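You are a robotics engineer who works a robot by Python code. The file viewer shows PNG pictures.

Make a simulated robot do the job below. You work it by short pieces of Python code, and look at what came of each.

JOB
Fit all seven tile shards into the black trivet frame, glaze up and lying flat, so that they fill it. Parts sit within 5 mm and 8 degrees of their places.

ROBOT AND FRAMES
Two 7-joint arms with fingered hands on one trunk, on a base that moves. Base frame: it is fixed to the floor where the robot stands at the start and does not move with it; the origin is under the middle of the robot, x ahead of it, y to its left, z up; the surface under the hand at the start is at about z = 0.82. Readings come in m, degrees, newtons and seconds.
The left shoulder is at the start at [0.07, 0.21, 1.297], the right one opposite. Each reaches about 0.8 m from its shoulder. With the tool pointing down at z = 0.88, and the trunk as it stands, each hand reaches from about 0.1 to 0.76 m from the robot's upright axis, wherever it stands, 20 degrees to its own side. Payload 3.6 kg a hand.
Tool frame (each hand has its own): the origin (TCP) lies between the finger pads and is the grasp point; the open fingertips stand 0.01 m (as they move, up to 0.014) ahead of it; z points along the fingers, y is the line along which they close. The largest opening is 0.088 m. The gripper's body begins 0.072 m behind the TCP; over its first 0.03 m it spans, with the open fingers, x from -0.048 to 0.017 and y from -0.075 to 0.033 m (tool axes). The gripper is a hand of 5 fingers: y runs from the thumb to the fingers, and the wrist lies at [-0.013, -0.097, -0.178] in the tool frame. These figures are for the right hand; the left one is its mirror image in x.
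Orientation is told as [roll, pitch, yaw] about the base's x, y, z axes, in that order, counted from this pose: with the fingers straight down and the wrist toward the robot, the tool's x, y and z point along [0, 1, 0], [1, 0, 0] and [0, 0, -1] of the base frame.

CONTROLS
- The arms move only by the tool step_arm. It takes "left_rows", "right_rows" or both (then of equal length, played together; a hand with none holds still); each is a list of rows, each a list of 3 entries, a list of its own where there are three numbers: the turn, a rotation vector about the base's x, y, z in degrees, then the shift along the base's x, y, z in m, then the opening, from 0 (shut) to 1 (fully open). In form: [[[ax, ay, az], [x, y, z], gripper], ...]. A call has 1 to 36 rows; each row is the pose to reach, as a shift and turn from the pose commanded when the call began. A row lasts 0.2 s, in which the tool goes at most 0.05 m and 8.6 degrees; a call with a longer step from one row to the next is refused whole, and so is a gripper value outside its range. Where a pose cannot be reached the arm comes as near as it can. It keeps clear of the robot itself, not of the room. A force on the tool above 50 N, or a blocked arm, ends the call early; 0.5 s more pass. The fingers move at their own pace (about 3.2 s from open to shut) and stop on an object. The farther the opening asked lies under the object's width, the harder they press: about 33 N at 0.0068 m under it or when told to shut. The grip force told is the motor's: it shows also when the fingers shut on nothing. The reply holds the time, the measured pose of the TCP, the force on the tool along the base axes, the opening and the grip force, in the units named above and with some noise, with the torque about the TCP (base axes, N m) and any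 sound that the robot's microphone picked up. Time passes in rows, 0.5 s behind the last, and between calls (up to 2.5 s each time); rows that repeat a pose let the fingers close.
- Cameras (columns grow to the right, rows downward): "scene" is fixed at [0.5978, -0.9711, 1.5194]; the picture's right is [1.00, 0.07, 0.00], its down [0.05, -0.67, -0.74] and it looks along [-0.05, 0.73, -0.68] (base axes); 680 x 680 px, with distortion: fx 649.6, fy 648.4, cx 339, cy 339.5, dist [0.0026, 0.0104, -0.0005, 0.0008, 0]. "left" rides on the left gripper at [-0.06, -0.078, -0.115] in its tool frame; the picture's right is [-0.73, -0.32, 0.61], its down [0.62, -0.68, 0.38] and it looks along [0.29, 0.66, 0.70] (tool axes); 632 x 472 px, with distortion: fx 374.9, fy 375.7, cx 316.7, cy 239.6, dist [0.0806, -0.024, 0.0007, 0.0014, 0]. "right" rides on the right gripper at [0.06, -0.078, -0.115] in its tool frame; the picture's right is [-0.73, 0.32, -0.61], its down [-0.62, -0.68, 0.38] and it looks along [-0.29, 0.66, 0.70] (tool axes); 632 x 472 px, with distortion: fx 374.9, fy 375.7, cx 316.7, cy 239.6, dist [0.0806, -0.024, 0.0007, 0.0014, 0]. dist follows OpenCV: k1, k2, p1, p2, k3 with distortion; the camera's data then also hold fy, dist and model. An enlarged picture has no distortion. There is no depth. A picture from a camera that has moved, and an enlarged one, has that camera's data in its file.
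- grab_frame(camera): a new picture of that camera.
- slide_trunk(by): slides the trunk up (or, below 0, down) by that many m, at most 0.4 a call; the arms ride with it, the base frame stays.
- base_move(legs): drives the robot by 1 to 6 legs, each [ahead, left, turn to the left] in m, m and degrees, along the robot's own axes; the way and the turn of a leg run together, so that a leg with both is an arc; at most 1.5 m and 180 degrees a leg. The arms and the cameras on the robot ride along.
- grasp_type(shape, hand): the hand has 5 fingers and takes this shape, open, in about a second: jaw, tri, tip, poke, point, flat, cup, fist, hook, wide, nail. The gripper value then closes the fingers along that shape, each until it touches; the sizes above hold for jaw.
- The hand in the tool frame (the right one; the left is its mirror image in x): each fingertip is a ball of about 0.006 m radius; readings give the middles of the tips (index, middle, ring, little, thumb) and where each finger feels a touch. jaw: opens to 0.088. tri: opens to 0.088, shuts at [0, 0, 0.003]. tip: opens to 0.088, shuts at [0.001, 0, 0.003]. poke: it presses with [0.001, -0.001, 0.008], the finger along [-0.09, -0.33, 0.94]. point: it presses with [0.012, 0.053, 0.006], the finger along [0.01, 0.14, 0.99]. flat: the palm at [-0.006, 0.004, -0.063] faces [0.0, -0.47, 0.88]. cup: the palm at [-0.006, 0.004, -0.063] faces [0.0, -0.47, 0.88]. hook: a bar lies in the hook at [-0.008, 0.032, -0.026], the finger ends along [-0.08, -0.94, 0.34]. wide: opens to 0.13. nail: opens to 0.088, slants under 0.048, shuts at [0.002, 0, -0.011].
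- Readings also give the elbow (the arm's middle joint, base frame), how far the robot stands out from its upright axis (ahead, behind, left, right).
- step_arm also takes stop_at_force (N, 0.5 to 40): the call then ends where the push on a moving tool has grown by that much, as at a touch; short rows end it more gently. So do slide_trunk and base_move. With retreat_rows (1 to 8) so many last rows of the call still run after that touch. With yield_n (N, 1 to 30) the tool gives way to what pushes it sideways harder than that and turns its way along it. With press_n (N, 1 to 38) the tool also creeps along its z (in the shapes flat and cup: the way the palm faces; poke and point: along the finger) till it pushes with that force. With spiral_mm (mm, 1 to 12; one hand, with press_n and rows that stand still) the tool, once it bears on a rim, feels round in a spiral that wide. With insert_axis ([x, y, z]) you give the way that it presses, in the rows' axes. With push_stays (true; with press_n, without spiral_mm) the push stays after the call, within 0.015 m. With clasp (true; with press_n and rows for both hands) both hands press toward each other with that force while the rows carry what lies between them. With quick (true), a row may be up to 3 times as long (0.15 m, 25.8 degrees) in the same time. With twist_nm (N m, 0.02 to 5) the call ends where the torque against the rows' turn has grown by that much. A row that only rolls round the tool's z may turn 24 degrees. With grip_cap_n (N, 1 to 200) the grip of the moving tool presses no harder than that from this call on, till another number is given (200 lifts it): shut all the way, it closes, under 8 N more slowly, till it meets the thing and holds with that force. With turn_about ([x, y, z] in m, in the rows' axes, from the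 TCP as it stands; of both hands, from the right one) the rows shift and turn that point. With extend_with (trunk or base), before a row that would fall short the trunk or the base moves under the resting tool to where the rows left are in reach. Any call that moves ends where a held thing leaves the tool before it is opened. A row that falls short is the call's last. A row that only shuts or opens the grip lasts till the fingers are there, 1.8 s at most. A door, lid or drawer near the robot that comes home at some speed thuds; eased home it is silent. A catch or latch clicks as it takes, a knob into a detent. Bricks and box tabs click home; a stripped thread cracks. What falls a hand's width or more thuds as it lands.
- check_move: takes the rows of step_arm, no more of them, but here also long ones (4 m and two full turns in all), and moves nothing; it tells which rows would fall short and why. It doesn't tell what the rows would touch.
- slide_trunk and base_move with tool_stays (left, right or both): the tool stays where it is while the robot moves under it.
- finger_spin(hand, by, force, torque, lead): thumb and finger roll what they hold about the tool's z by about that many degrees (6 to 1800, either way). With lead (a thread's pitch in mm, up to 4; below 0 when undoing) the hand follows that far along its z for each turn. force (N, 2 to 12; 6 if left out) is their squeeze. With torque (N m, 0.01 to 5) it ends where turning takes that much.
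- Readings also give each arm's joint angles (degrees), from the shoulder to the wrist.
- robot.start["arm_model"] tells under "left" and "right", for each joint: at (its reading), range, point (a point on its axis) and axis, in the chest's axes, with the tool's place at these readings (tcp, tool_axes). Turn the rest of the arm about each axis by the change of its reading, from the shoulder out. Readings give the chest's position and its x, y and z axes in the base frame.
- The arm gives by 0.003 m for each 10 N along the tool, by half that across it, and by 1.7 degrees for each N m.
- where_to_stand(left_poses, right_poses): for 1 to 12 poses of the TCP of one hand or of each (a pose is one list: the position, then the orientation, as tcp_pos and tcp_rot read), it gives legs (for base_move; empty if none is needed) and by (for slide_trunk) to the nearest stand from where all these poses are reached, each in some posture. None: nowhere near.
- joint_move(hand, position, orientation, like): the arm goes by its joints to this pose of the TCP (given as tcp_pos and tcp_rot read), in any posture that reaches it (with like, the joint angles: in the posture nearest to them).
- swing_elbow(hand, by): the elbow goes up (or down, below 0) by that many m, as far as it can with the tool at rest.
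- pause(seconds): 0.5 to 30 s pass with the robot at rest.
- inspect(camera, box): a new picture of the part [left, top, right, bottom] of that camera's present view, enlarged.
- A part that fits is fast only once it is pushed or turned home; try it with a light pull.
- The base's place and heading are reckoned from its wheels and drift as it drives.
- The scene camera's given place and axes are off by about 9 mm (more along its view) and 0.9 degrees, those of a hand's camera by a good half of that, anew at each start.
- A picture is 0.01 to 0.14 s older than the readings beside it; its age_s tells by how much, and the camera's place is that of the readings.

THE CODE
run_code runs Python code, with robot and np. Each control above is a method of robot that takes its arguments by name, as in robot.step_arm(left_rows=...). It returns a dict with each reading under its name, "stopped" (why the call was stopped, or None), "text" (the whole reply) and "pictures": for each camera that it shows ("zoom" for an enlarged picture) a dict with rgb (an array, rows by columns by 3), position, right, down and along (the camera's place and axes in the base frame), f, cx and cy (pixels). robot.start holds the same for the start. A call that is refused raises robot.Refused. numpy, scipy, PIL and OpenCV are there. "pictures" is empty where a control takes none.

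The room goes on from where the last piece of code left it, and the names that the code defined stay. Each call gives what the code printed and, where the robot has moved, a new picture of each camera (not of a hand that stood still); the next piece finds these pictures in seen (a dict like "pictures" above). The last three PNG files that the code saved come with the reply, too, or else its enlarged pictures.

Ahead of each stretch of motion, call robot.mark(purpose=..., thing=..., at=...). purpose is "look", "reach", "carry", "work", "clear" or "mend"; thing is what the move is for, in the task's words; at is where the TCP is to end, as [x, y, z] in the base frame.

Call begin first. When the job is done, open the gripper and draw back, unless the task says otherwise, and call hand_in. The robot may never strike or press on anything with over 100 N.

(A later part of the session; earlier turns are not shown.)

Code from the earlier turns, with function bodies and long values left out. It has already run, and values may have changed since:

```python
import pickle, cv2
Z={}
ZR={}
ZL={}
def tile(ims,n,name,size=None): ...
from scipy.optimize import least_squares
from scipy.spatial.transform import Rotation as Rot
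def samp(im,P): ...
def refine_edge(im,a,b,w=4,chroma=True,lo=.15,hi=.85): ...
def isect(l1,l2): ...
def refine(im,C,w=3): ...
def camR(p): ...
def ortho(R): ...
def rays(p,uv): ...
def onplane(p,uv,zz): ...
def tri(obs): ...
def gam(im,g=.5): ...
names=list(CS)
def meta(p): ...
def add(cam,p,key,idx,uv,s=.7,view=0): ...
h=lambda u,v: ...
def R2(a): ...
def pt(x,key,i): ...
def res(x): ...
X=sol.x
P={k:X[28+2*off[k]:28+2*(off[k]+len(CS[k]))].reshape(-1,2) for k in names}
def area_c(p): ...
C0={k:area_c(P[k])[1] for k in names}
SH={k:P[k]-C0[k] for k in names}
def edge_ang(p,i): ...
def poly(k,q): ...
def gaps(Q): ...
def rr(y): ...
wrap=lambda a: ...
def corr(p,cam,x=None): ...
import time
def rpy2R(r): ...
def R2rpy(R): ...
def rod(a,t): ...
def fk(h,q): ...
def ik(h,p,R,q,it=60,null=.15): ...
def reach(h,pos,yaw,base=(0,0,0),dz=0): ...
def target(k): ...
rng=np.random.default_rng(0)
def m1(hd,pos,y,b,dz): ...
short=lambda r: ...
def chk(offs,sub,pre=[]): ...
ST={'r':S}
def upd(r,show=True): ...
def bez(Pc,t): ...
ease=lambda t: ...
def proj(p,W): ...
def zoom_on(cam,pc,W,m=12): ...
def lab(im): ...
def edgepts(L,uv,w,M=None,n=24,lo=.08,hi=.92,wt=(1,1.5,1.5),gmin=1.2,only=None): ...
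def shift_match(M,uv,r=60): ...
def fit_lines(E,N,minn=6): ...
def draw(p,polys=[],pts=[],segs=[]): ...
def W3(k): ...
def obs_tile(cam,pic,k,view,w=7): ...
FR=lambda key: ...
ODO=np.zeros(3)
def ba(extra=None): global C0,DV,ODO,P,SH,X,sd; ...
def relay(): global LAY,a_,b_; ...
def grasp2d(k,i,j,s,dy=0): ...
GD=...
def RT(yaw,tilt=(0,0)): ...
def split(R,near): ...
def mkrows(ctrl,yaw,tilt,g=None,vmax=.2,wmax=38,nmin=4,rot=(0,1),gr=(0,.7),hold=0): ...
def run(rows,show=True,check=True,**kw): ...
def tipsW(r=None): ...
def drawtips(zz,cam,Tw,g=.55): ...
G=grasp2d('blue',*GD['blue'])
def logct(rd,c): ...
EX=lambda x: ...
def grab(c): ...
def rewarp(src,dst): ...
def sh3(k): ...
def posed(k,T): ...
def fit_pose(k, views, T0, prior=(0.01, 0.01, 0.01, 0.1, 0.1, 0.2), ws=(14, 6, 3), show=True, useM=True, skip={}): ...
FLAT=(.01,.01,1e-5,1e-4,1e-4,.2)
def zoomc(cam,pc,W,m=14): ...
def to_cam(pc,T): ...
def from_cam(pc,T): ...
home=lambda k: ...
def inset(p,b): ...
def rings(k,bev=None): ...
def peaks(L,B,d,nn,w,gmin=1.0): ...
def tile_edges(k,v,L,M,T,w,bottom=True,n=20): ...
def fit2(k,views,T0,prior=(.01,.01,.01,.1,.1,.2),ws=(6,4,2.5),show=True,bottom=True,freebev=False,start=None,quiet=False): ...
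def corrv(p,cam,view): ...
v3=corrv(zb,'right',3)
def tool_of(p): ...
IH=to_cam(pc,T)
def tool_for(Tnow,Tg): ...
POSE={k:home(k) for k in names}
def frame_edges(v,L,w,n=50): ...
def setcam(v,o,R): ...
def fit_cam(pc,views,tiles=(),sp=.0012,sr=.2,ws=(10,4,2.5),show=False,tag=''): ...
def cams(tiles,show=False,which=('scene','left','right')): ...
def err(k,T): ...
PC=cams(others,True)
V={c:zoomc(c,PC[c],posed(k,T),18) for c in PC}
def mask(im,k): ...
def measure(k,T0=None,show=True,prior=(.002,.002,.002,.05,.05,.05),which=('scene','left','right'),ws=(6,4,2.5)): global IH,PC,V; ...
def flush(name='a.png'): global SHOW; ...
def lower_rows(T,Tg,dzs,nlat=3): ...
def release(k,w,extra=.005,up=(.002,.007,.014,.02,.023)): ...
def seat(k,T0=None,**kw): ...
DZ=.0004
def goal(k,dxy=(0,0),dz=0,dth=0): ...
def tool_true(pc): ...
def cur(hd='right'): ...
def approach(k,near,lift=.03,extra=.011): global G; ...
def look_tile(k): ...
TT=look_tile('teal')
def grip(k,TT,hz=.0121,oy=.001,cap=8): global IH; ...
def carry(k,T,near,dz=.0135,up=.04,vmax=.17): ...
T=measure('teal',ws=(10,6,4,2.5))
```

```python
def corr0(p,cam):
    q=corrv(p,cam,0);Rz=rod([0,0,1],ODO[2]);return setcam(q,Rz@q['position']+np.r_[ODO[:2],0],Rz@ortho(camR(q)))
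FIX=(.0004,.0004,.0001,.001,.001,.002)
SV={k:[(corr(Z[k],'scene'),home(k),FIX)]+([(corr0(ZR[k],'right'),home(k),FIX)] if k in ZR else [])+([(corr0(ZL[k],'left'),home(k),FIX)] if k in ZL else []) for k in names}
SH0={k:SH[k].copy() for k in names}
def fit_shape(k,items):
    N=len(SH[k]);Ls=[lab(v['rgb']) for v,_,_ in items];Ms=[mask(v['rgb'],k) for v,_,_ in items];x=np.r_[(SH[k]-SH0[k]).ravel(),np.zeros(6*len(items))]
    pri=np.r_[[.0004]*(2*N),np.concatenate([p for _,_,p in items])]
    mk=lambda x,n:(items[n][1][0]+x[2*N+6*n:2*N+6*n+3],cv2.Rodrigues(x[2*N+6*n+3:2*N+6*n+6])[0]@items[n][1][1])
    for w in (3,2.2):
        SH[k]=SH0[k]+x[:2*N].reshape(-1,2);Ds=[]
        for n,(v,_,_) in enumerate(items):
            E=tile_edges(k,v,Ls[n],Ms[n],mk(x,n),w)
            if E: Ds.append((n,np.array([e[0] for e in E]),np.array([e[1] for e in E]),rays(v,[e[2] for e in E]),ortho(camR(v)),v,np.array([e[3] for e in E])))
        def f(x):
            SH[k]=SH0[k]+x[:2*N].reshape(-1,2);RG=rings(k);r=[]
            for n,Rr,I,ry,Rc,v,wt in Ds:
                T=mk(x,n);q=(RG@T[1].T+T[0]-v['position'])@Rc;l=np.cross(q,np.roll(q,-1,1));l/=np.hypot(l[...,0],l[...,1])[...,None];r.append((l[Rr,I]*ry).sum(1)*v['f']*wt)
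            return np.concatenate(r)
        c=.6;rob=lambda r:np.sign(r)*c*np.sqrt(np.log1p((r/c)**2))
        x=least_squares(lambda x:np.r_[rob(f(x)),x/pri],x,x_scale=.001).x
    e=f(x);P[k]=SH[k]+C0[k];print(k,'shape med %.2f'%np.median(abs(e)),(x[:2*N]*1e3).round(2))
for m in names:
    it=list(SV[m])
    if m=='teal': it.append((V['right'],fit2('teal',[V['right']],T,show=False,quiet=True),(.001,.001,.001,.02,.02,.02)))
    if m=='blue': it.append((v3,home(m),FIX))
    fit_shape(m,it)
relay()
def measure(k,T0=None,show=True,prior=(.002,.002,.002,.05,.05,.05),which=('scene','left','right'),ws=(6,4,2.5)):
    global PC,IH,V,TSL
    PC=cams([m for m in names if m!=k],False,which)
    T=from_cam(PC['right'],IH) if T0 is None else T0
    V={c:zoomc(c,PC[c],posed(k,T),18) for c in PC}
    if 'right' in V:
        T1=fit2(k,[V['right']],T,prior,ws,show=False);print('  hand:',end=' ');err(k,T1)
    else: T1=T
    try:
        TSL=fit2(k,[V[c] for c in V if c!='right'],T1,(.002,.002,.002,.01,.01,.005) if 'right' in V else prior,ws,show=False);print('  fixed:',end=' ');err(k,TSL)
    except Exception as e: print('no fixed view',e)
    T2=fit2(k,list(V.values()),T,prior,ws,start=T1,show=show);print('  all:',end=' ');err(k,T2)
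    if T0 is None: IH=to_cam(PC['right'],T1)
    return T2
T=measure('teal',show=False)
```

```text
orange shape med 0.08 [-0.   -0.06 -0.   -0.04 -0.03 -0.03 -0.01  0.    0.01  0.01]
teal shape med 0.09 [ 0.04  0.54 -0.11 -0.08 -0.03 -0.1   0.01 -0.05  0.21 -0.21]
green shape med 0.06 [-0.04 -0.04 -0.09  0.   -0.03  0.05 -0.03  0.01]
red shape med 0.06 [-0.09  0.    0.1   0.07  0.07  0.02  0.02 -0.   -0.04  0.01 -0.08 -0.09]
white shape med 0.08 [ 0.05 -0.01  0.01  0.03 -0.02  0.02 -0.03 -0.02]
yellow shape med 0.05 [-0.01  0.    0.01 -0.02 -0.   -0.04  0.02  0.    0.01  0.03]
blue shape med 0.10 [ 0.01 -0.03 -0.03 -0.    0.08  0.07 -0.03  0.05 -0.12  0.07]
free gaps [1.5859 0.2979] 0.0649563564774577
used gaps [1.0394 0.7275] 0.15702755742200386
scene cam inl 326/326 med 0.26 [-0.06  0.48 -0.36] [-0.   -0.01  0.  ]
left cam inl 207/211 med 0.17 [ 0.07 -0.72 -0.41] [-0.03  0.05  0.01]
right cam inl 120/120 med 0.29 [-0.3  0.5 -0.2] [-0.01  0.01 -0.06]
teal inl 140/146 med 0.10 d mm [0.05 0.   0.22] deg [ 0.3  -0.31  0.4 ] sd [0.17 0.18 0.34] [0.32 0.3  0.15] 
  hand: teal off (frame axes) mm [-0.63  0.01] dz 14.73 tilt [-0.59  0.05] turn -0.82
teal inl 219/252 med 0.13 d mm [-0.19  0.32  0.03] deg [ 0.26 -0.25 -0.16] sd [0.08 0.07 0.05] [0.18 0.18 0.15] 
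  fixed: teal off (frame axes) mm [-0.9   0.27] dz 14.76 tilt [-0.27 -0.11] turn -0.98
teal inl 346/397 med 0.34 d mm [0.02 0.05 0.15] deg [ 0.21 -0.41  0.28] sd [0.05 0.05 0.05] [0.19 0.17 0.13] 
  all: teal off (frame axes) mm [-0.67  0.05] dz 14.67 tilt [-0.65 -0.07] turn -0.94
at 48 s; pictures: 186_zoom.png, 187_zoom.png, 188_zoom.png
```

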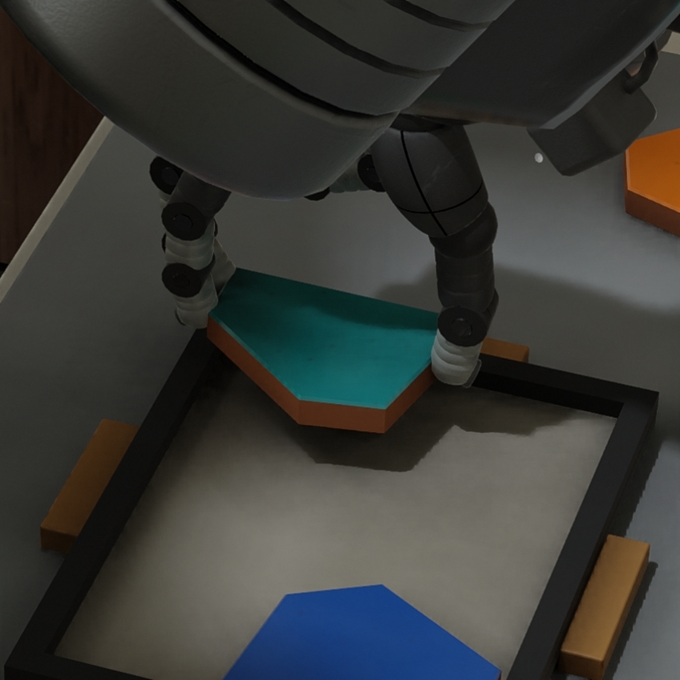

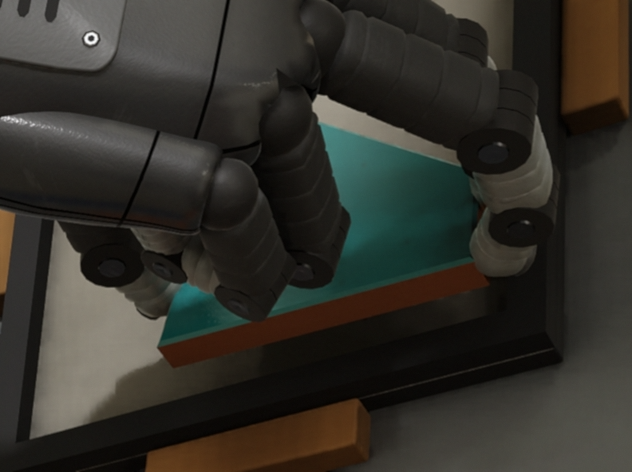

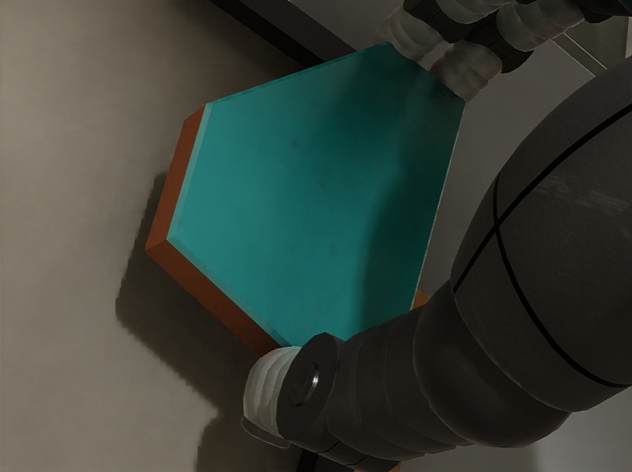

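```python
def avgT(A,B): return ((A[0]+B[0])/2,ortho(A[1]+B[1]))
placed=['blue']
def clear(k,T):
    W=rings(k)[2]@T[1].T+T[0];Q=(W[:,:2]-X[22:24])@R2(X[24]);o={}
    for nm,ax,sg in (('near',0,-1),('far',0,1),('right',1,-1),('left',1,1)):
        g=X[25+ax]-(Q[:,ax]*sg).max()
        if g<.006:o[nm]=round(float(g*1e3),2)
    for m in placed:
        if m==k: continue
        B=posed(m,POSE[m])[:,:2];A=W[:,:2];best=-9
        for U,Vv in ((A,B),(B,A)):
            for i in range(len(U)):
                a=edge_ang(U,i);best=max(best,((Vv-U[i])@[np.sin(a),-np.cos(a)]).min())
        if best<.006:o[m]=round(float(best*1e3),2)
    print('  clearances',k,o);return o
T=avgT(T,TSL)
rows=lower_rows(T,goal('teal'),np.array([13.3,11.3,9.3,7.8,6.8,6,5.4,4.8,4.3,4.3])*1e-3)
r=run(rows,stop_at_force=2.5)
T=measure('teal');clear('teal',T);clear('teal',TSL);flush()
```

```text
time: 50.2
right_tcp_pos: [0.5925, -0.1087, 0.8571]
right_tcp_rot: [-0.1, -0.2, 160.2]
right_contact_force: [-0.9, -0.1, 1.3]
right_wrist_torque: [0.03, 0.02, -0.01]
right_grip_width: 0.0621
right_grip_force: 7.9
right_shape: tri
right_fingertips: [[0.0079, 0.0371, 0.0032], [-0.0083, 0.0394, 0.0038], [-0.0204, -0.0036, -0.0547], [-0.031, -0.0051, -0.0591], [-0.0013, -0.037, 0.0034]]
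right_touch: [[0.0073, 0.0339, 0.0032], [-0.0078, 0.037, 0.0058], -, -, [-0.0014, -0.0317, 0.0032]]
right_joint angles: [51.8, 18.4, -97.7, 79.3, 94.9, -70.7, -104.2]
right_elbow: [0.5802, -0.3673, 1.164]
right joints allow a turn about the tool's z of: [190.0, -130.0]
trunk travel left (down, up): [-0.893, 0.047]
robot x, y, heading: [0.2719, -0.0896, 0.1]
chest position: [0.2776, -0.0886, 1.3559] | stopped: None
scene cam inl 317/317 med 0.27 [-0.05  0.46 -0.36] [-0.   -0.02  0.01]
left cam inl 199/221 med 0.20 [-0.01 -0.49 -0.42] [-0.04  0.04  0.01]
right cam inl 140/142 med 0.12 [-0.95 -0.25 -0.01] [0.07 0.08 0.05]
teal inl 113/131 med 0.22 d mm [ 0.06 -0.29  0.55] deg [ 1.79 -1.36  0.44] sd [0.24 0.24 0.5 ] [0.38 0.42 0.22] 
  hand: teal off (frame axes) mm [-0.44  0.24] dz 4.85 tilt [ 1.71 -0.33] turn 0.44
teal inl 168/199 med 0.42 d mm [0.05 0.25 0.08] deg [0.45 0.31 0.33] sd [0.09 0.09 0.06] [0.21 0.23 0.18] 
  fixed: teal off (frame axes) mm [-0.46  0.5 ] dz 4.92 tilt [2.06 0.08] turn 0.76
teal inl 269/322 med 0.35 d mm [ 0.08 -0.3   0.58] deg [ 1.77 -1.21  0.7 ] sd [0.05 0.06 0.06] [0.2  0.19 0.16] 
  all: teal off (frame axes) mm [-0.42  0.24] dz 4.88 tilt [ 1.64 -0.19] turn 0.70
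  clearances teal {'near': -0.07, 'left': -0.15}
  clearances teal {'near': -0.18, 'left': -0.51}
at 50 s; pictures: scene, right, a.png
```

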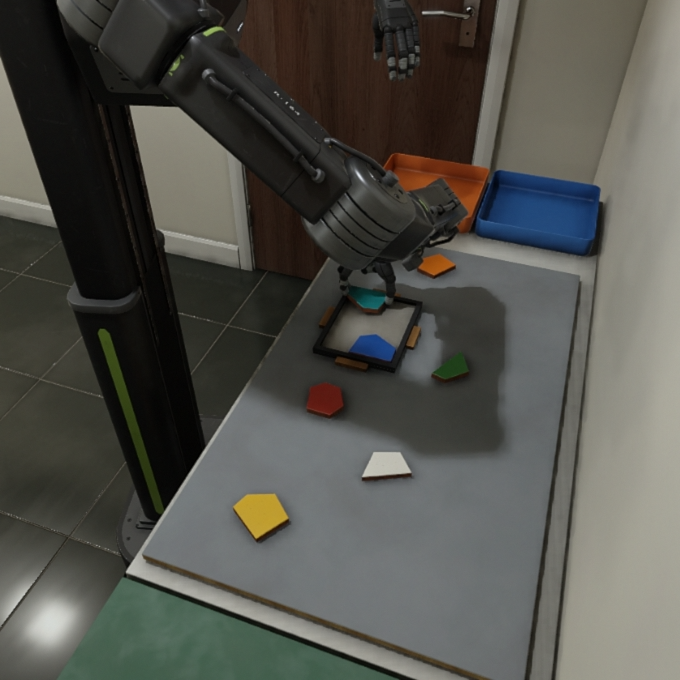

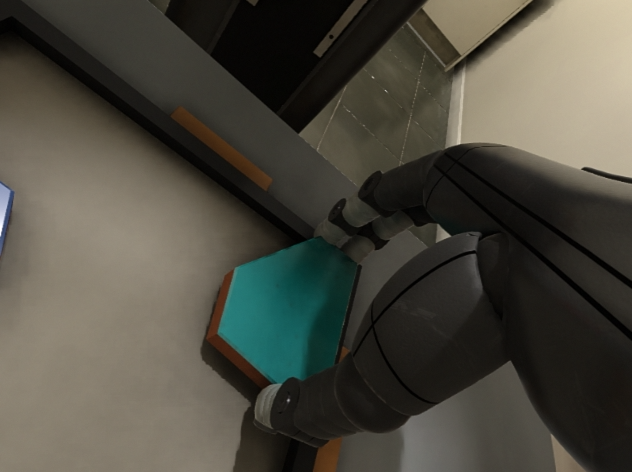

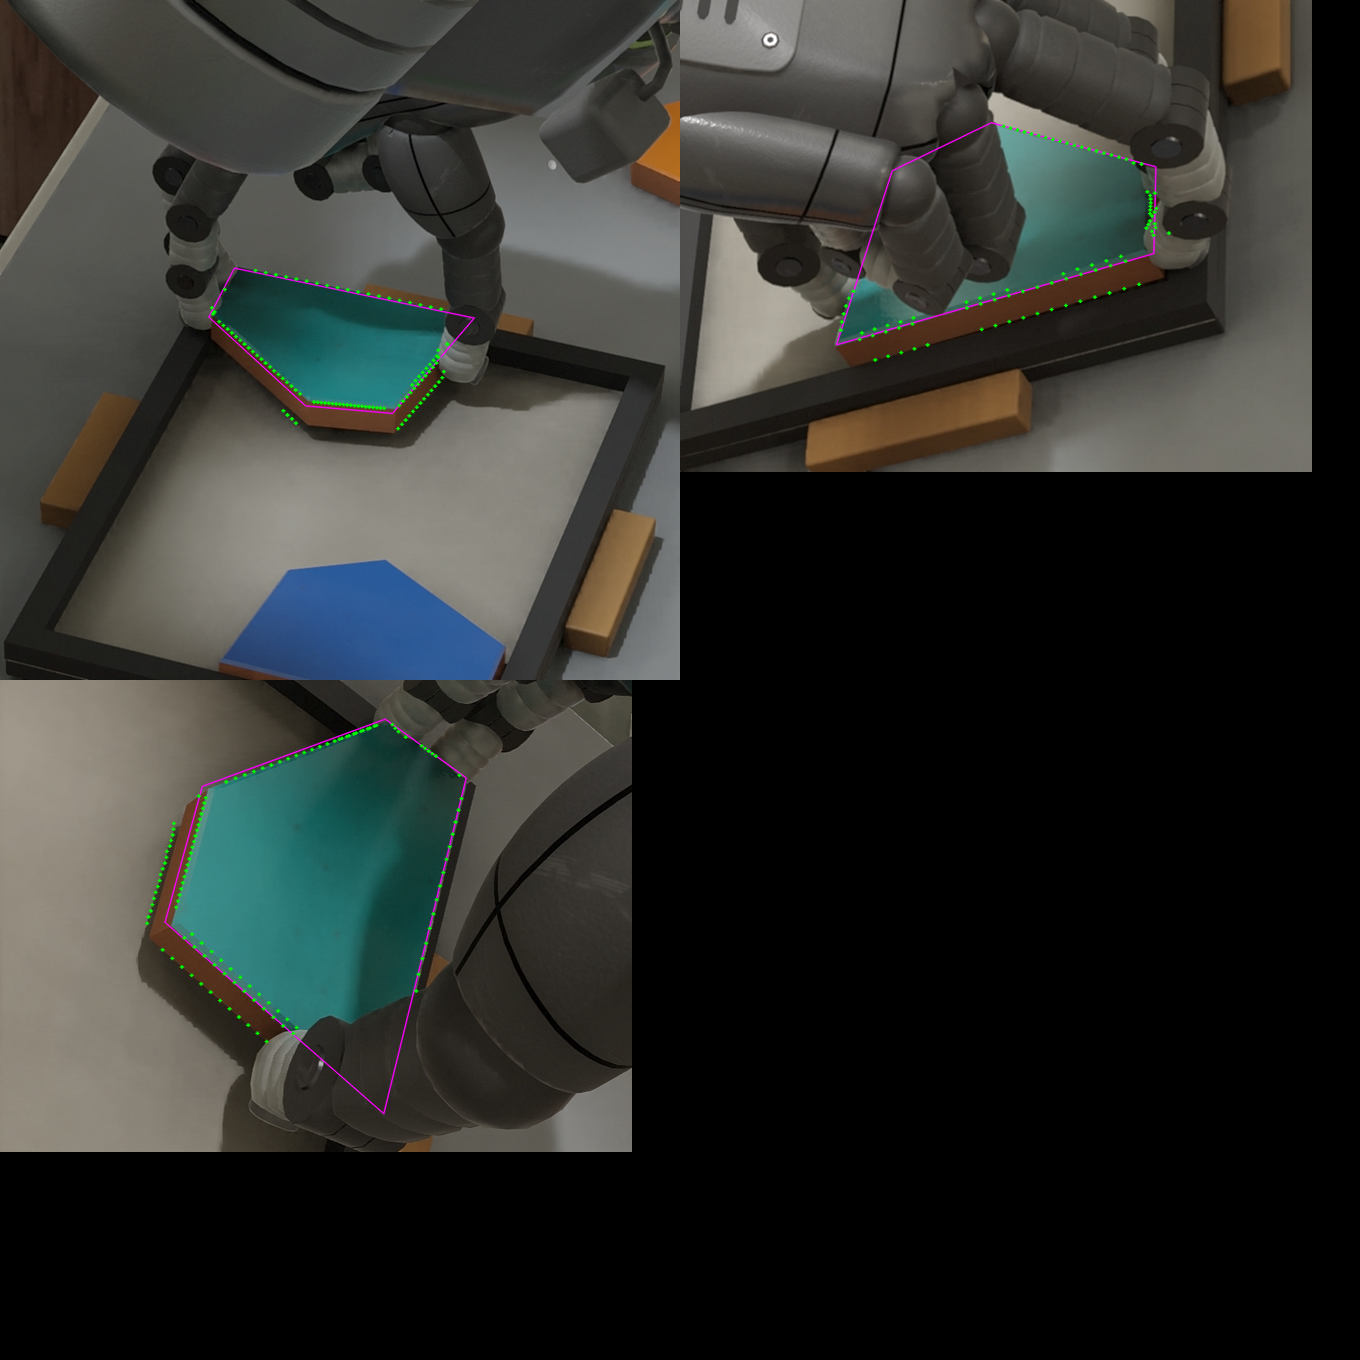

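```python
import io,contextlib
def score(k,views,T):
    s=0
    for v in views:
        if 'L' not in v: v['L']=lab(v['rgb'])
        if v.get('Mk')!=k: v['M']=mask(v['rgb'],k);v['Mk']=k
        E=tile_edges(k,v,v['L'],v['M'],T,2.5)
        if not E: continue
        q=(rings(k)@T[1].T+T[0]-v['position'])@ortho(camR(v));l=np.cross(q,np.roll(q,-1,1));l/=np.hypot(l[...,0],l[...,1])[...,None]
        e=(l[[e[0] for e in E],[e[1] for e in E]]*rays(v,[e[2] for e in E])).sum(1)*v['f'];s+=np.exp(-(e/.8)**2).sum()
    return s
def fitm(k,views,T0,prior,n=6,starts=(),show=False):
    st=[T0]+list(starts);out=[]
    with contextlib.redirect_stdout(io.StringIO()):
        try: st.append(fit_pose(k,views,T0,prior,ws=(14,7,4),show=False))
        except Exception: pass
    for i in range(n):
        d=rng.normal(size=6)*np.minimum(prior,[.0006,.0006,.0006,.02,.02,.01]);B=st[i%len(st)];st.append((B[0]+d[:3],cv2.Rodrigues(d[3:])[0]@B[1]))
    for s in st:
        try: T=fit2(k,views,T0,prior,(5,2.5),show=False,start=s,quiet=True);out.append((score(k,views,T),T))
        except Exception: pass
    out.sort(key=lambda o:-o[0]);return fit2(k,views,T0,prior,(2.5,),show=show,start=out[0][1])
def measure(k,T0=None,show=True,prior=(.002,.002,.002,.08,.08,.05),which=('scene','left','right')):
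    global PC,IH,V,TSL,TH
    PC=cams([m for m in names if m!=k],False,which)
    T=from_cam(PC['right'],IH) if T0 is None else T0
    V={c:zoomc(c,PC[c],posed(k,T),18) for c in PC};TH=T
    if 'right' in V: TH=fitm(k,[V['right']],T,prior);print('  hand:',end=' ');err(k,TH)
    try: TSL=fitm(k,[V[c] for c in V if c!='right'],TH,(.002,.002,.002,.01,.01,.005) if 'right' in V else prior,4);print('  fixed:',end=' ');err(k,TSL)
    except Exception as e: print('no fixed view',e);TSL=TH
    T2=fitm(k,list(V.values()),TH,prior,0,[TSL],show=show);print('  all:',end=' ');err(k,T2)
    if T0 is None: IH=to_cam(PC['right'],TH)
    clear(k,T2);clear(k,TSL)
    return T2
t0=time.time();T=measure('teal');flush();print(time.time()-t0)
print((rings('teal')[2]@T[1].T+T[0])[:,2]-X[18]-X[20])
```

```text
scene cam inl 315/315 med 0.27 [-0.04  0.46 -0.36] [-0.   -0.02  0.01]
left cam inl 198/216 med 0.19 [-0.02 -0.5  -0.42] [-0.04  0.04  0.01]
right cam inl 143/146 med 0.12 [-0.95 -0.24  0.  ] [0.07 0.08 0.05]
teal inl 140/143 med 0.06 d mm [0.43 0.74 0.16] deg [-1.47  0.94  0.54] sd [0.16 0.16 0.31] [0.29 0.29 0.15] 
  hand: teal off (frame axes) mm [-0.22  1.08] dz 5.02 tilt [0.05 0.19] turn 0.98
teal inl 242/261 med 0.14 d mm [ 0.3  -0.62  0.63] deg [ 0.11 -0.19 -0.03] sd [0.06 0.07 0.05] [0.17 0.16 0.15] 
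  fixed: teal off (frame axes) mm [0.24 0.56] dz 5.65 tilt [0.2  0.03] turn 0.95
teal inl 313/388 med 0.39 d mm [ 0.22 -0.22  0.42] deg [ 0.02 -0.26 -0.01] sd [0.05 0.06 0.08] [0.17 0.17 0.14] 
  all: teal off (frame axes) mm [0.05 0.93] dz 5.44 tilt [ 0.13 -0.06] turn 0.97
  clearances teal {'near': 0.28, 'left': -0.79}
  clearances teal {'near': 0.46, 'left': -0.42}
10.552273750305176
[-0.      0.0001 -0.     -0.0001 -0.0001]
at 50 s; pictures: a.png
```

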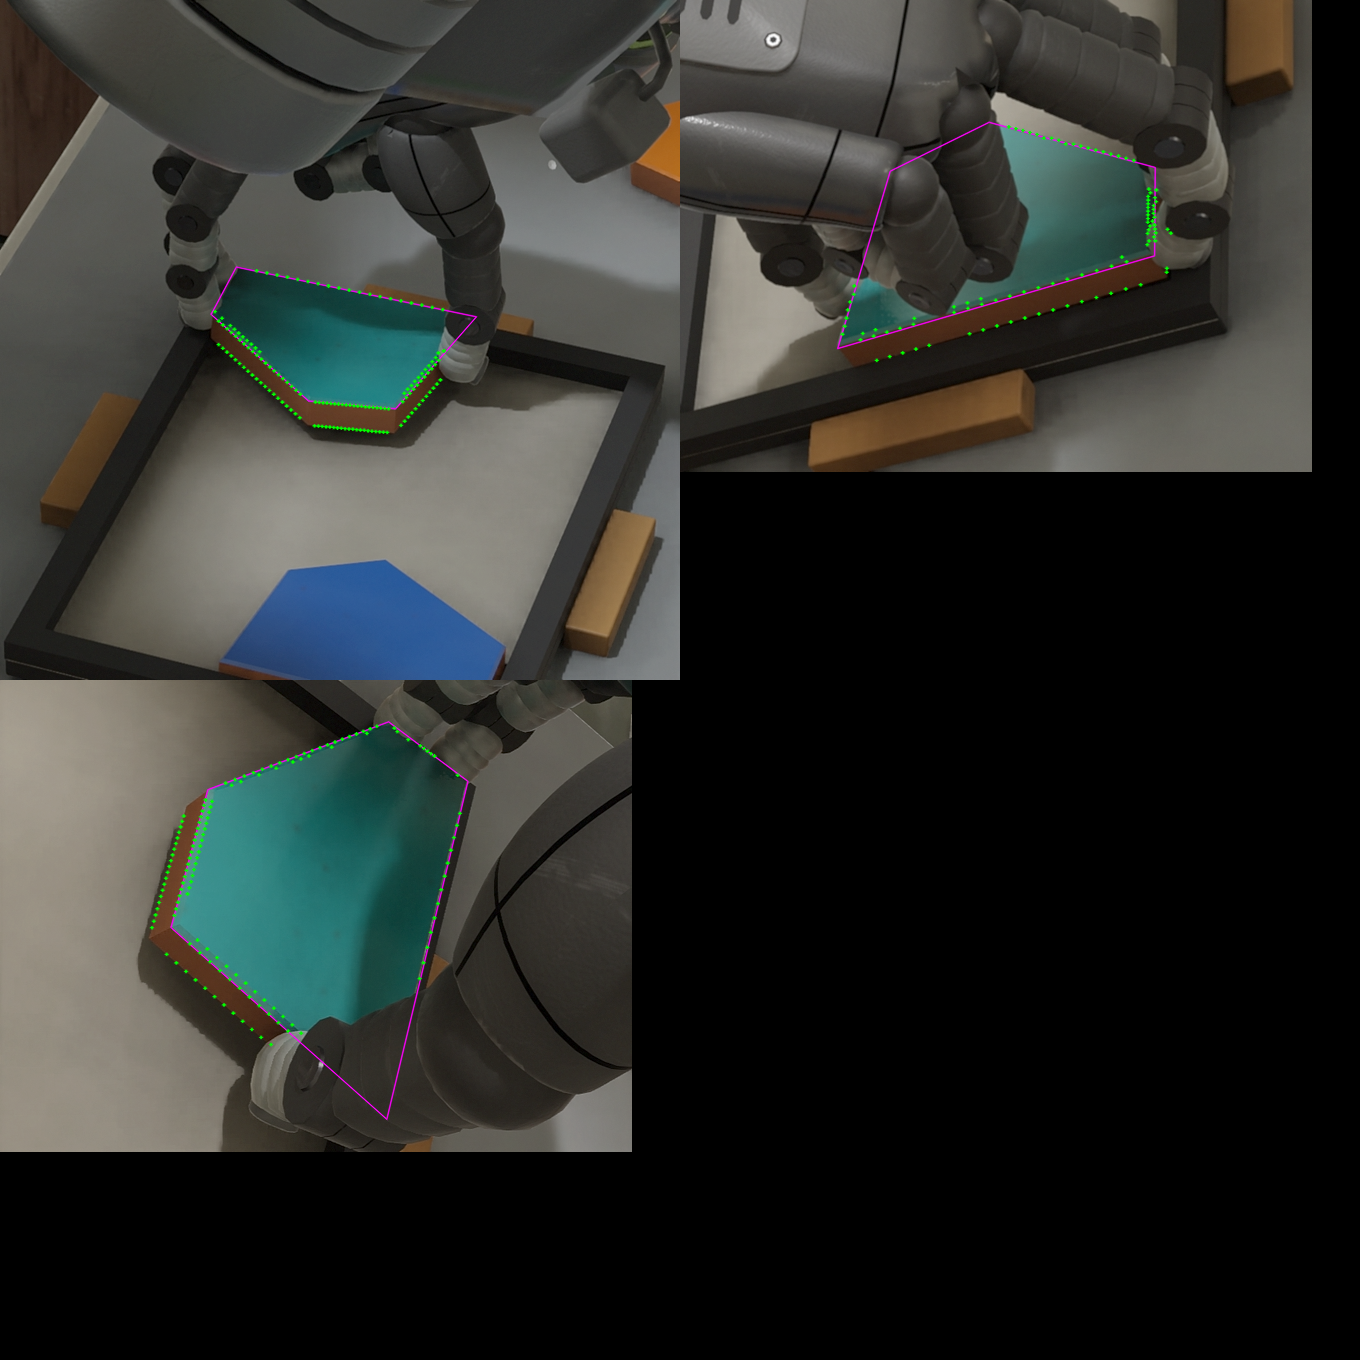

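```python
def nudge(k,T,Tg,dz=0):
    # in-plane correction only
    p,R=cur();a=cv2.Rodrigues(Tg[1]@T[1].T)[0].ravel()[2];D=rod([0,0,1],a);d=Tg[0]+D@(p-T[0])-p;d[2]=dz
    rows=[[[0,0,float(np.degrees(a)*s)],(d*s).tolist(),ST['g']] for s in (.5,1,1)];print(rows[-1])
    return run(rows,check=False)
r=nudge('teal',avgT(T,TSL),goal('teal'))
T=measure('teal');flush()
```

```text
[[0, 0, -0.9581217705085348], [-0.00023214163282758715, -0.0007002694043986568, 0.0], 0.0]
time: 51.0
right_tcp_pos: [0.5921, -0.1089, 0.8569]
right_tcp_rot: [-0.2, 0.0, 159.6]
right_contact_force: [-0.1, -0.8, 3.0]
right_wrist_torque: [0.09, 0.11, 0.01]
right_grip_width: 0.0618
right_grip_force: 8.5
right_shape: tri
right_fingertips: [[0.0079, 0.0371, 0.0032], [-0.0083, 0.0394, 0.0038], [-0.0204, -0.0036, -0.0547], [-0.031, -0.0051, -0.0591], [-0.0013, -0.037, 0.0034]]
right_touch: [[0.0065, 0.0344, 0.0029], [-0.0079, 0.0379, 0.0065], -, -, [-0.0003, -0.0333, 0.0027]]
right_joint angles: [51.7, 18.7, -97.6, 79.7, 94.8, -70.2, -103.7]
right_elbow: [0.58, -0.3686, 1.165]
right joints allow a turn about the tool's z of: [190.0, -130.0]
trunk travel left (down, up): [-0.893, 0.047]
robot x, y, heading: [0.2719, -0.0896, 0.1]
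chest position: [0.2776, -0.0888, 1.3559] | stopped: None
scene cam inl 319/319 med 0.26 [-0.04  0.46 -0.36] [-0.   -0.02  0.01]
left cam inl 191/227 med 0.25 [ 0.01 -0.35 -0.44] [-0.05  0.03  0.  ]
right cam inl 138/144 med 0.10 [-0.28 -0.39 -0.5 ] [-0.07 -0.01  0.01]
teal inl 139/142 med 0.06 d mm [ 0.03 -0.04 -0.  ] deg [ 0.29 -0.05  0.02] sd [0.16 0.17 0.31] [0.3  0.3  0.15] 
  hand: teal off (frame axes) mm [-0.73  0.84] dz 4.70 tilt [0.58 0.17] turn 0.31
teal inl 235/257 med 0.13 d mm [ 0.47 -0.73  0.83] deg [-0.02 -0.26  0.02] sd [0.07 0.07 0.05] [0.18 0.17 0.15] 
  fixed: teal off (frame axes) mm [-0.09  0.26] dz 5.53 tilt [ 0.63 -0.08] turn 0.32
teal inl 322/381 med 0.43 d mm [ 0.34 -0.35  0.66] deg [-0.14 -0.45 -0.04] sd [0.05 0.06 0.08] [0.18 0.19 0.14] 
  all: teal off (frame axes) mm [-0.31  0.59] dz 5.36 tilt [ 0.57 -0.3 ] turn 0.26
  clearances teal {'near': 0.21, 'left': -0.1}
  clearances teal {'near': 0.38, 'left': 0.19}
at 51 s; pictures: scene, a.png
```

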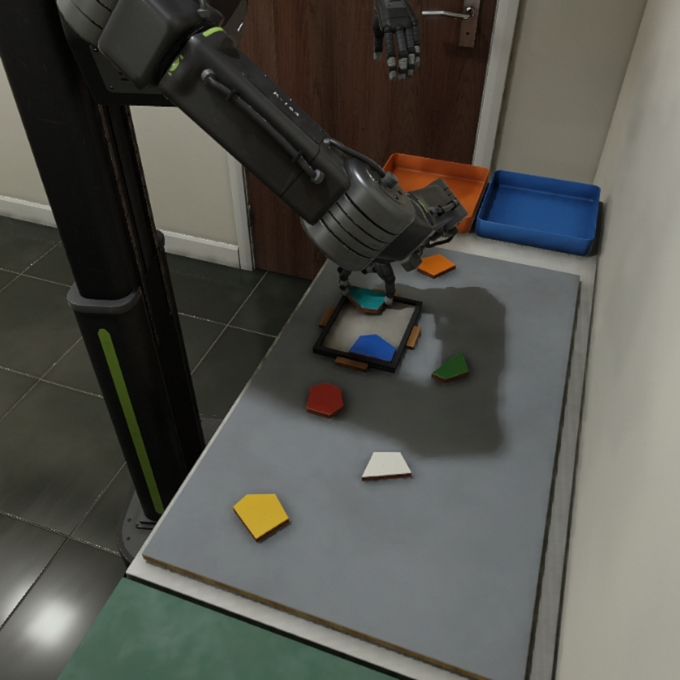

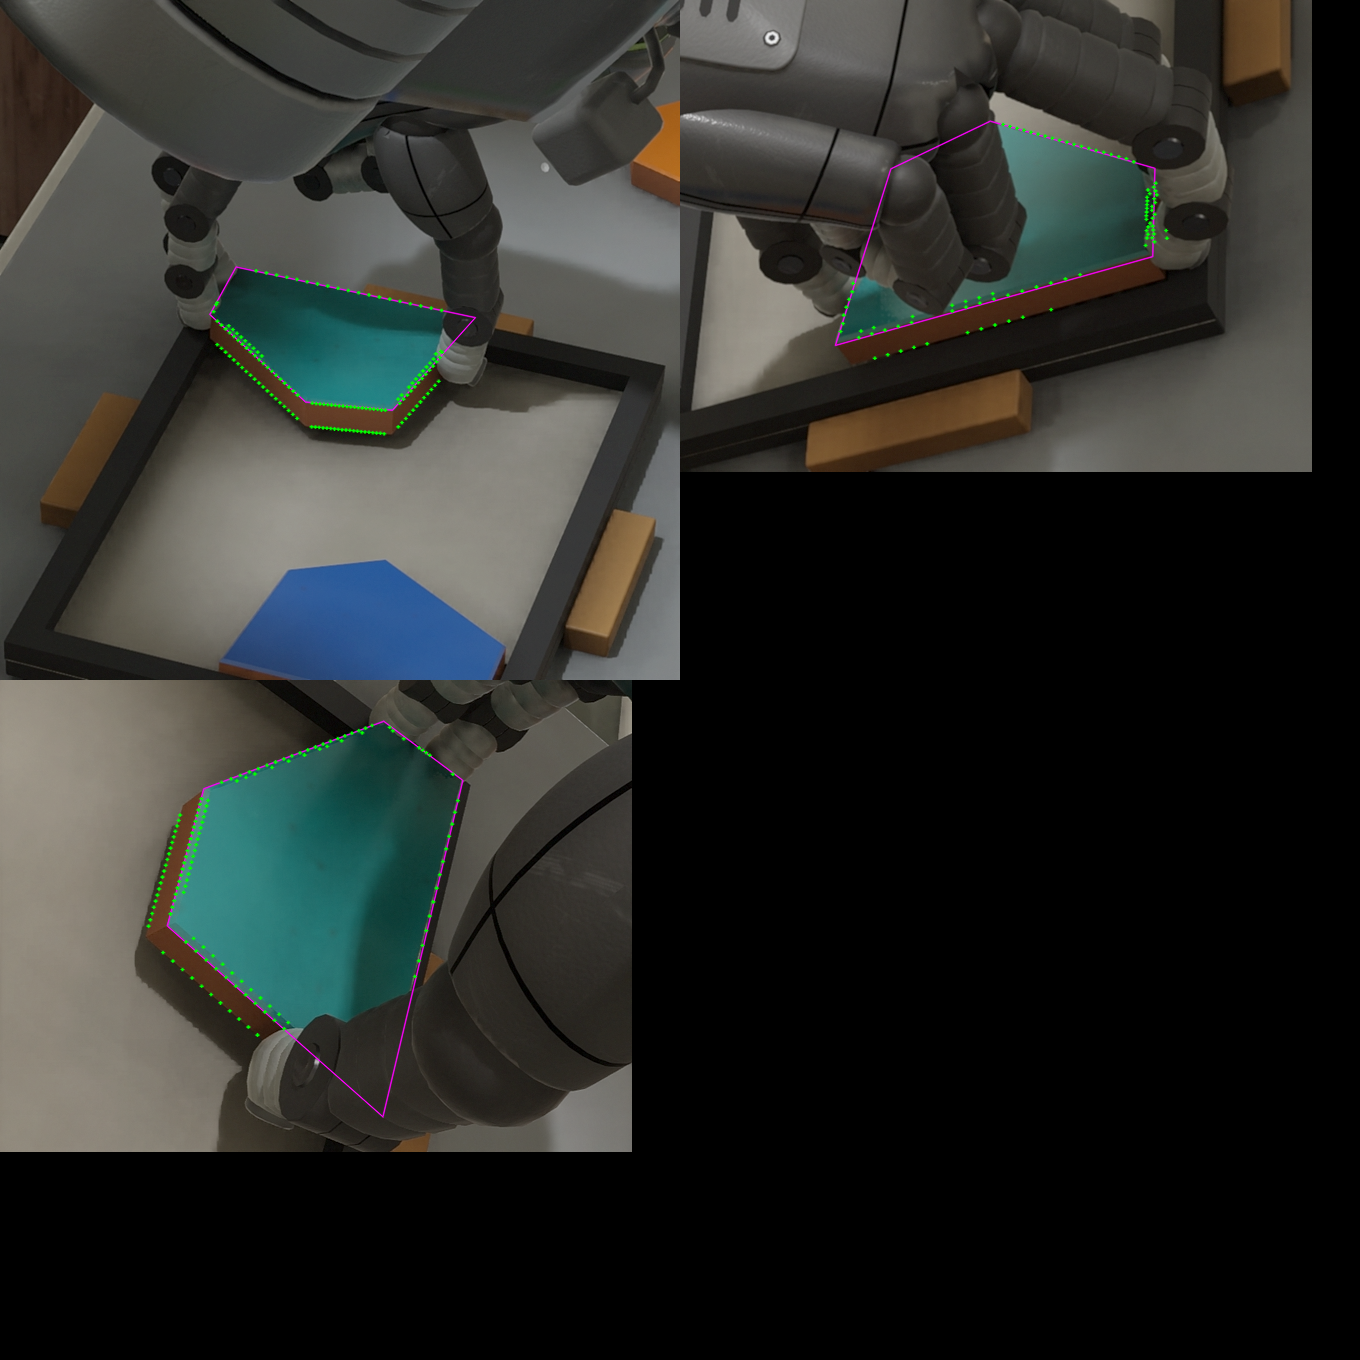

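```python
d=np.r_[R2(X[24])@[.00015,-.0003],.0006]
r=run([[[0,0,-.15],d.tolist(),0]]*2,check=False,show=False);print(r['right_contact_force'])
T=measure('teal')
if min(clear('teal',TSL).values())>.3:
    r=release('teal',.0668);SHOW=[]
    T=seat('teal')
flush()
```

```text
[-0.2, 0.2, 2.6]
scene cam inl 318/319 med 0.26 [-0.04  0.45 -0.36] [-0.   -0.02  0.01]
left cam inl 204/239 med 0.26 [ 0.08 -0.26 -0.51] [-0.05  0.03  0.01]
right cam inl 140/140 med 0.09 [-0.33 -0.47 -0.58] [-0.09  0.02 -0.04]
teal inl 142/148 med 0.09 d mm [ 0.04 -0.02  0.02] deg [ 0.1  -0.08 -0.03] sd [0.16 0.17 0.31] [0.3  0.3  0.15] 
  hand: teal off (frame axes) mm [-0.75  0.64] dz 4.67 tilt [0.65 0.25] turn 0.11
teal inl 240/257 med 0.12 d mm [ 0.42 -0.68  0.71] deg [ 0.06 -0.18 -0.  ] sd [0.07 0.07 0.05] [0.18 0.17 0.15] 
  fixed: teal off (frame axes) mm [-0.16  0.1 ] dz 5.38 tilt [0.75 0.09] turn 0.11
teal inl 324/380 med 0.44 d mm [ 0.28 -0.29  0.55] deg [-0.08 -0.35 -0.04] sd [0.05 0.06 0.08] [0.18 0.18 0.14] 
  all: teal off (frame axes) mm [-0.41  0.44] dz 5.21 tilt [ 0.66 -0.11] turn 0.08
  clearances teal {'near': 0.15, 'left': 0.16}
  clearances teal {'near': 0.36, 'left': 0.46}
  clearances teal {'near': 0.36, 'left': 0.46}
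time: 54.3
right_tcp_pos: [0.5913, -0.1097, 0.8798]
right_tcp_rot: [-0.1, 0.1, 159.5]
right_contact_force: [-0.2, 0.6, 0.3]
right_wrist_torque: [0.0, 0.0, 0.0]
right_grip_width: 0.0695
right_grip_force: 0.1
right_shape: tri
right_fingertips: [[0.0073, 0.0408, 0.0025], [-0.0083, 0.0413, 0.0032], [-0.0202, -0.0059, -0.0471], [-0.031, -0.0071, -0.0514], [0.0004, -0.0429, 0.0027]]
right_joint angles: [56.2, 20.2, -100.8, 84.4, 97.9, -68.6, -100.9]
right_elbow: [0.5892, -0.3776, 1.1876]
right joints allow a turn about the tool's z of: [190.0, -140.0]
trunk travel left (down, up): [-0.893, 0.047]
robot x, y, heading: [0.2719, -0.0896, 0.1]
chest position: [0.2769, -0.0879, 1.3561] | stopped: None
scene cam inl 363/364 med 0.22 [-0.08  0.52 -0.36] [-0.01 -0.02  0.  ]
left cam inl 196/205 med 0.13 [ 0.1  -0.76 -0.43] [-0.02  0.05  0.01]
right cam inl 167/167 med 0.10 [-0.11 -0.68 -0.72] [-0.04  0.02 -0.03]
teal inl 168/168 med 0.11 d mm [ 0.3   1.12 -0.84] deg [-0.38 -0.02  0.03] sd [0.18 0.19 0.48] [0.31 0.35 0.15] 
  hand: teal off (frame axes) mm [-0.02  1.16] dz -0.84 tilt [-0.36 -0.12] turn 0.03
teal inl 267/282 med 0.16 d mm [ 0.43 -0.8   1.07] deg [ 0.39  0.09 -0.09] sd [0.06 0.07 0.05] [0.17 0.17 0.15] 
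  fixed: teal off (frame axes) mm [0.61 0.51] dz 0.23 tilt [-0.01  0.07] turn -0.06
teal inl 345/412 med 0.33 d mm [ 0.07 -0.06  0.17] deg [-0.22  0.08 -0.01] sd [0.04 0.05 0.06] [0.18 0.16 0.13] 
  all: teal off (frame axes) mm [0.07 1.12] dz -0.67 tilt [-0.59 -0.1 ] turn 0.02
  clearances teal {'near': 0.65, 'left': -0.3}
  clearances teal {'near': 1.18, 'left': 0.2}
teal off (frame axes) mm [0.32 0.99] dz -0.00 tilt [-0. -0.] turn -0.17
at 54 s; pictures: scene, right, a.png
```

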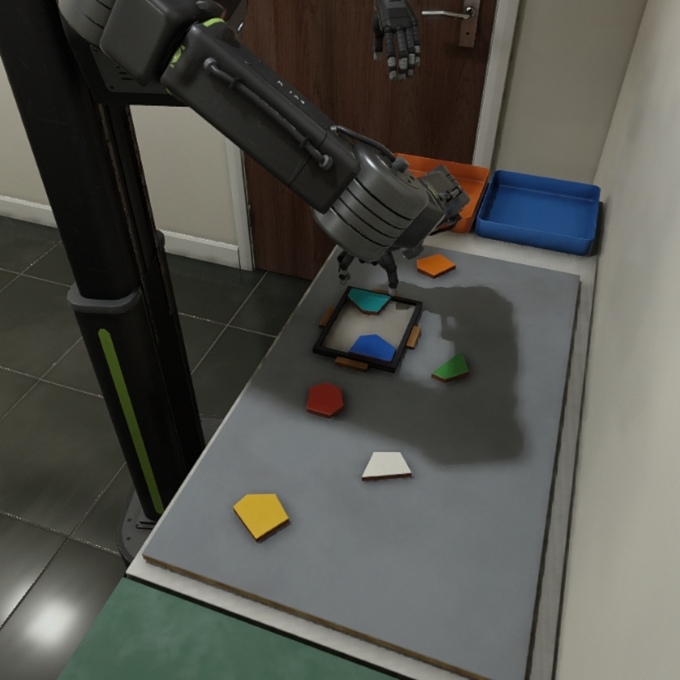

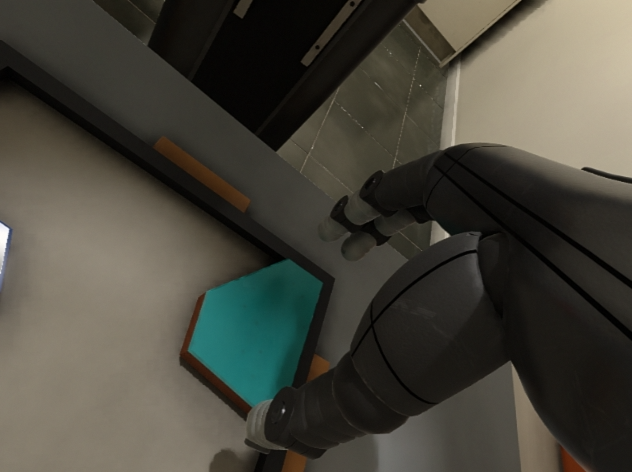

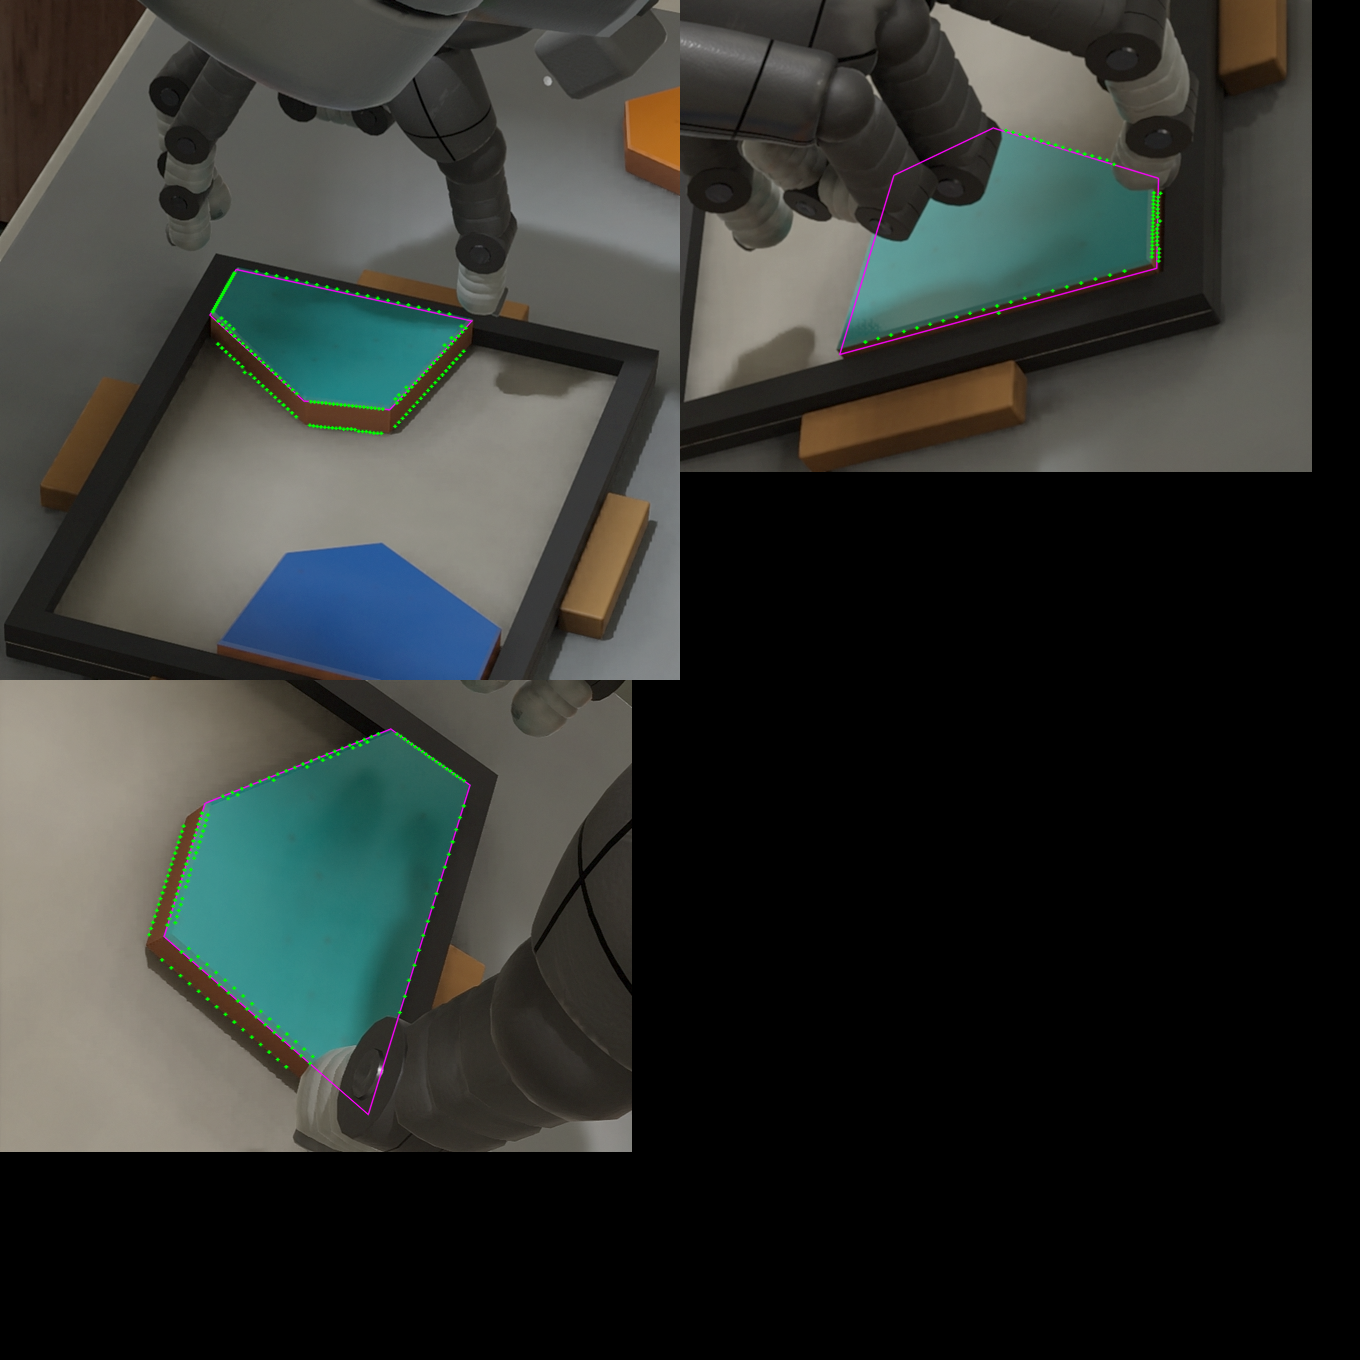

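```python
def seat(k,T0=None,**kw):
    T0=goal(k) if T0 is None else T0
    T=measure(k,T0,**kw)
    vs=[V[c] for c in V if c!='right']
    if score(k,vs,TSL)<70: vs=list(V.values());print('  (hand view used)')
    POSE[k]=fitm(k,vs,(np.r_[TSL[0][:2],goal(k)[0][2]],goal(k)[1]),FLAT,3,[TSL]);print('  flat:',end=' ');err(k,POSE[k]);clear(k,POSE[k])
    if k not in placed: placed.append(k)
    return T
POSE['teal']=fitm('teal',[V['scene'],V['left']],goal('teal'),FLAT,2,[TSL]);err('teal',POSE['teal']);placed.append('teal')
pc=PC['right'];KEEP=[[setcam(robot.inspect(camera='right',box=b)['pictures']['zoom'],pc['position'],ortho(camR(pc))) for b in ([0,0,400,299],[0,173,400,472])],[zoomc('scene',PC['scene'],FR('ot'),6)]]
GD['yellow']=(0,2,.0115,0)
r=approach('yellow',140)
TT=look_tile('yellow');print(TT[0]-np.r_[G['c'],X[18]],split(TT[1],G['yaw']));flush()
```

```text
teal inl 255/262 med 0.50 d mm [0.78 0.41 0.  ] deg [ 0.    0.   -0.22] sd [0.07 0.08 0.01] [0.01 0.01 0.25] 
teal off (frame axes) mm [0.64 0.61] dz 0.00 tilt [0. 0.] turn -0.22
L 23.4 s 11.5 | thumb at 25.7 of 46.2, slope 12.6 | com off -5.0 | w 58.4 yaw 143.5
time: 59.7
right_tcp_pos: [0.4736, -0.5339, 0.8707]
right_tcp_rot: [-0.1, 0.0, 143.4]
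right_contact_force: [0.4, -0.8, 0.1]
right_wrist_torque: [0.01, 0.0, 0.01]
right_grip_width: 0.0678
right_grip_force: 0.1
right_shape: tri
right_fingertips: [[0.0075, 0.0407, 0.0027], [-0.0078, 0.0406, 0.0024], [-0.0202, -0.0059, -0.0471], [-0.031, -0.0071, -0.0514], [0.0, -0.0405, 0.0023]]
right_joint angles: [45.6, 80.0, -103.0, 88.9, 111.9, -62.3, -150.5]
right_elbow: [0.3967, -0.5942, 1.2948]
right joints allow a turn about the tool's z of: [60.0, -100.0]
trunk travel left (down, up): [-0.893, 0.047]
robot x, y, heading: [0.2719, -0.0896, 0.1]
chest position: [0.2757, -0.0897, 1.3565] | stopped: None
yellow inl 88/89 med 0.10 d mm [1.22 1.52 1.04] deg [ 0.04 -0.    0.01] sd [0.11 0.21 0.33] [0.17 0.16 0.24]
yellow inl 139/139 med 0.09 d mm [1.25 1.49 1.11] deg [ 0.03  0.01 -0.01] sd [0.08 0.16 0.28] [0.16 0.15 0.15] 
[-0.0003  0.0002  0.0365] (np.float64(143.3123133238966), array([-0.0986, -0.1269]))
at 60 s; pictures: scene, right, a.png
```

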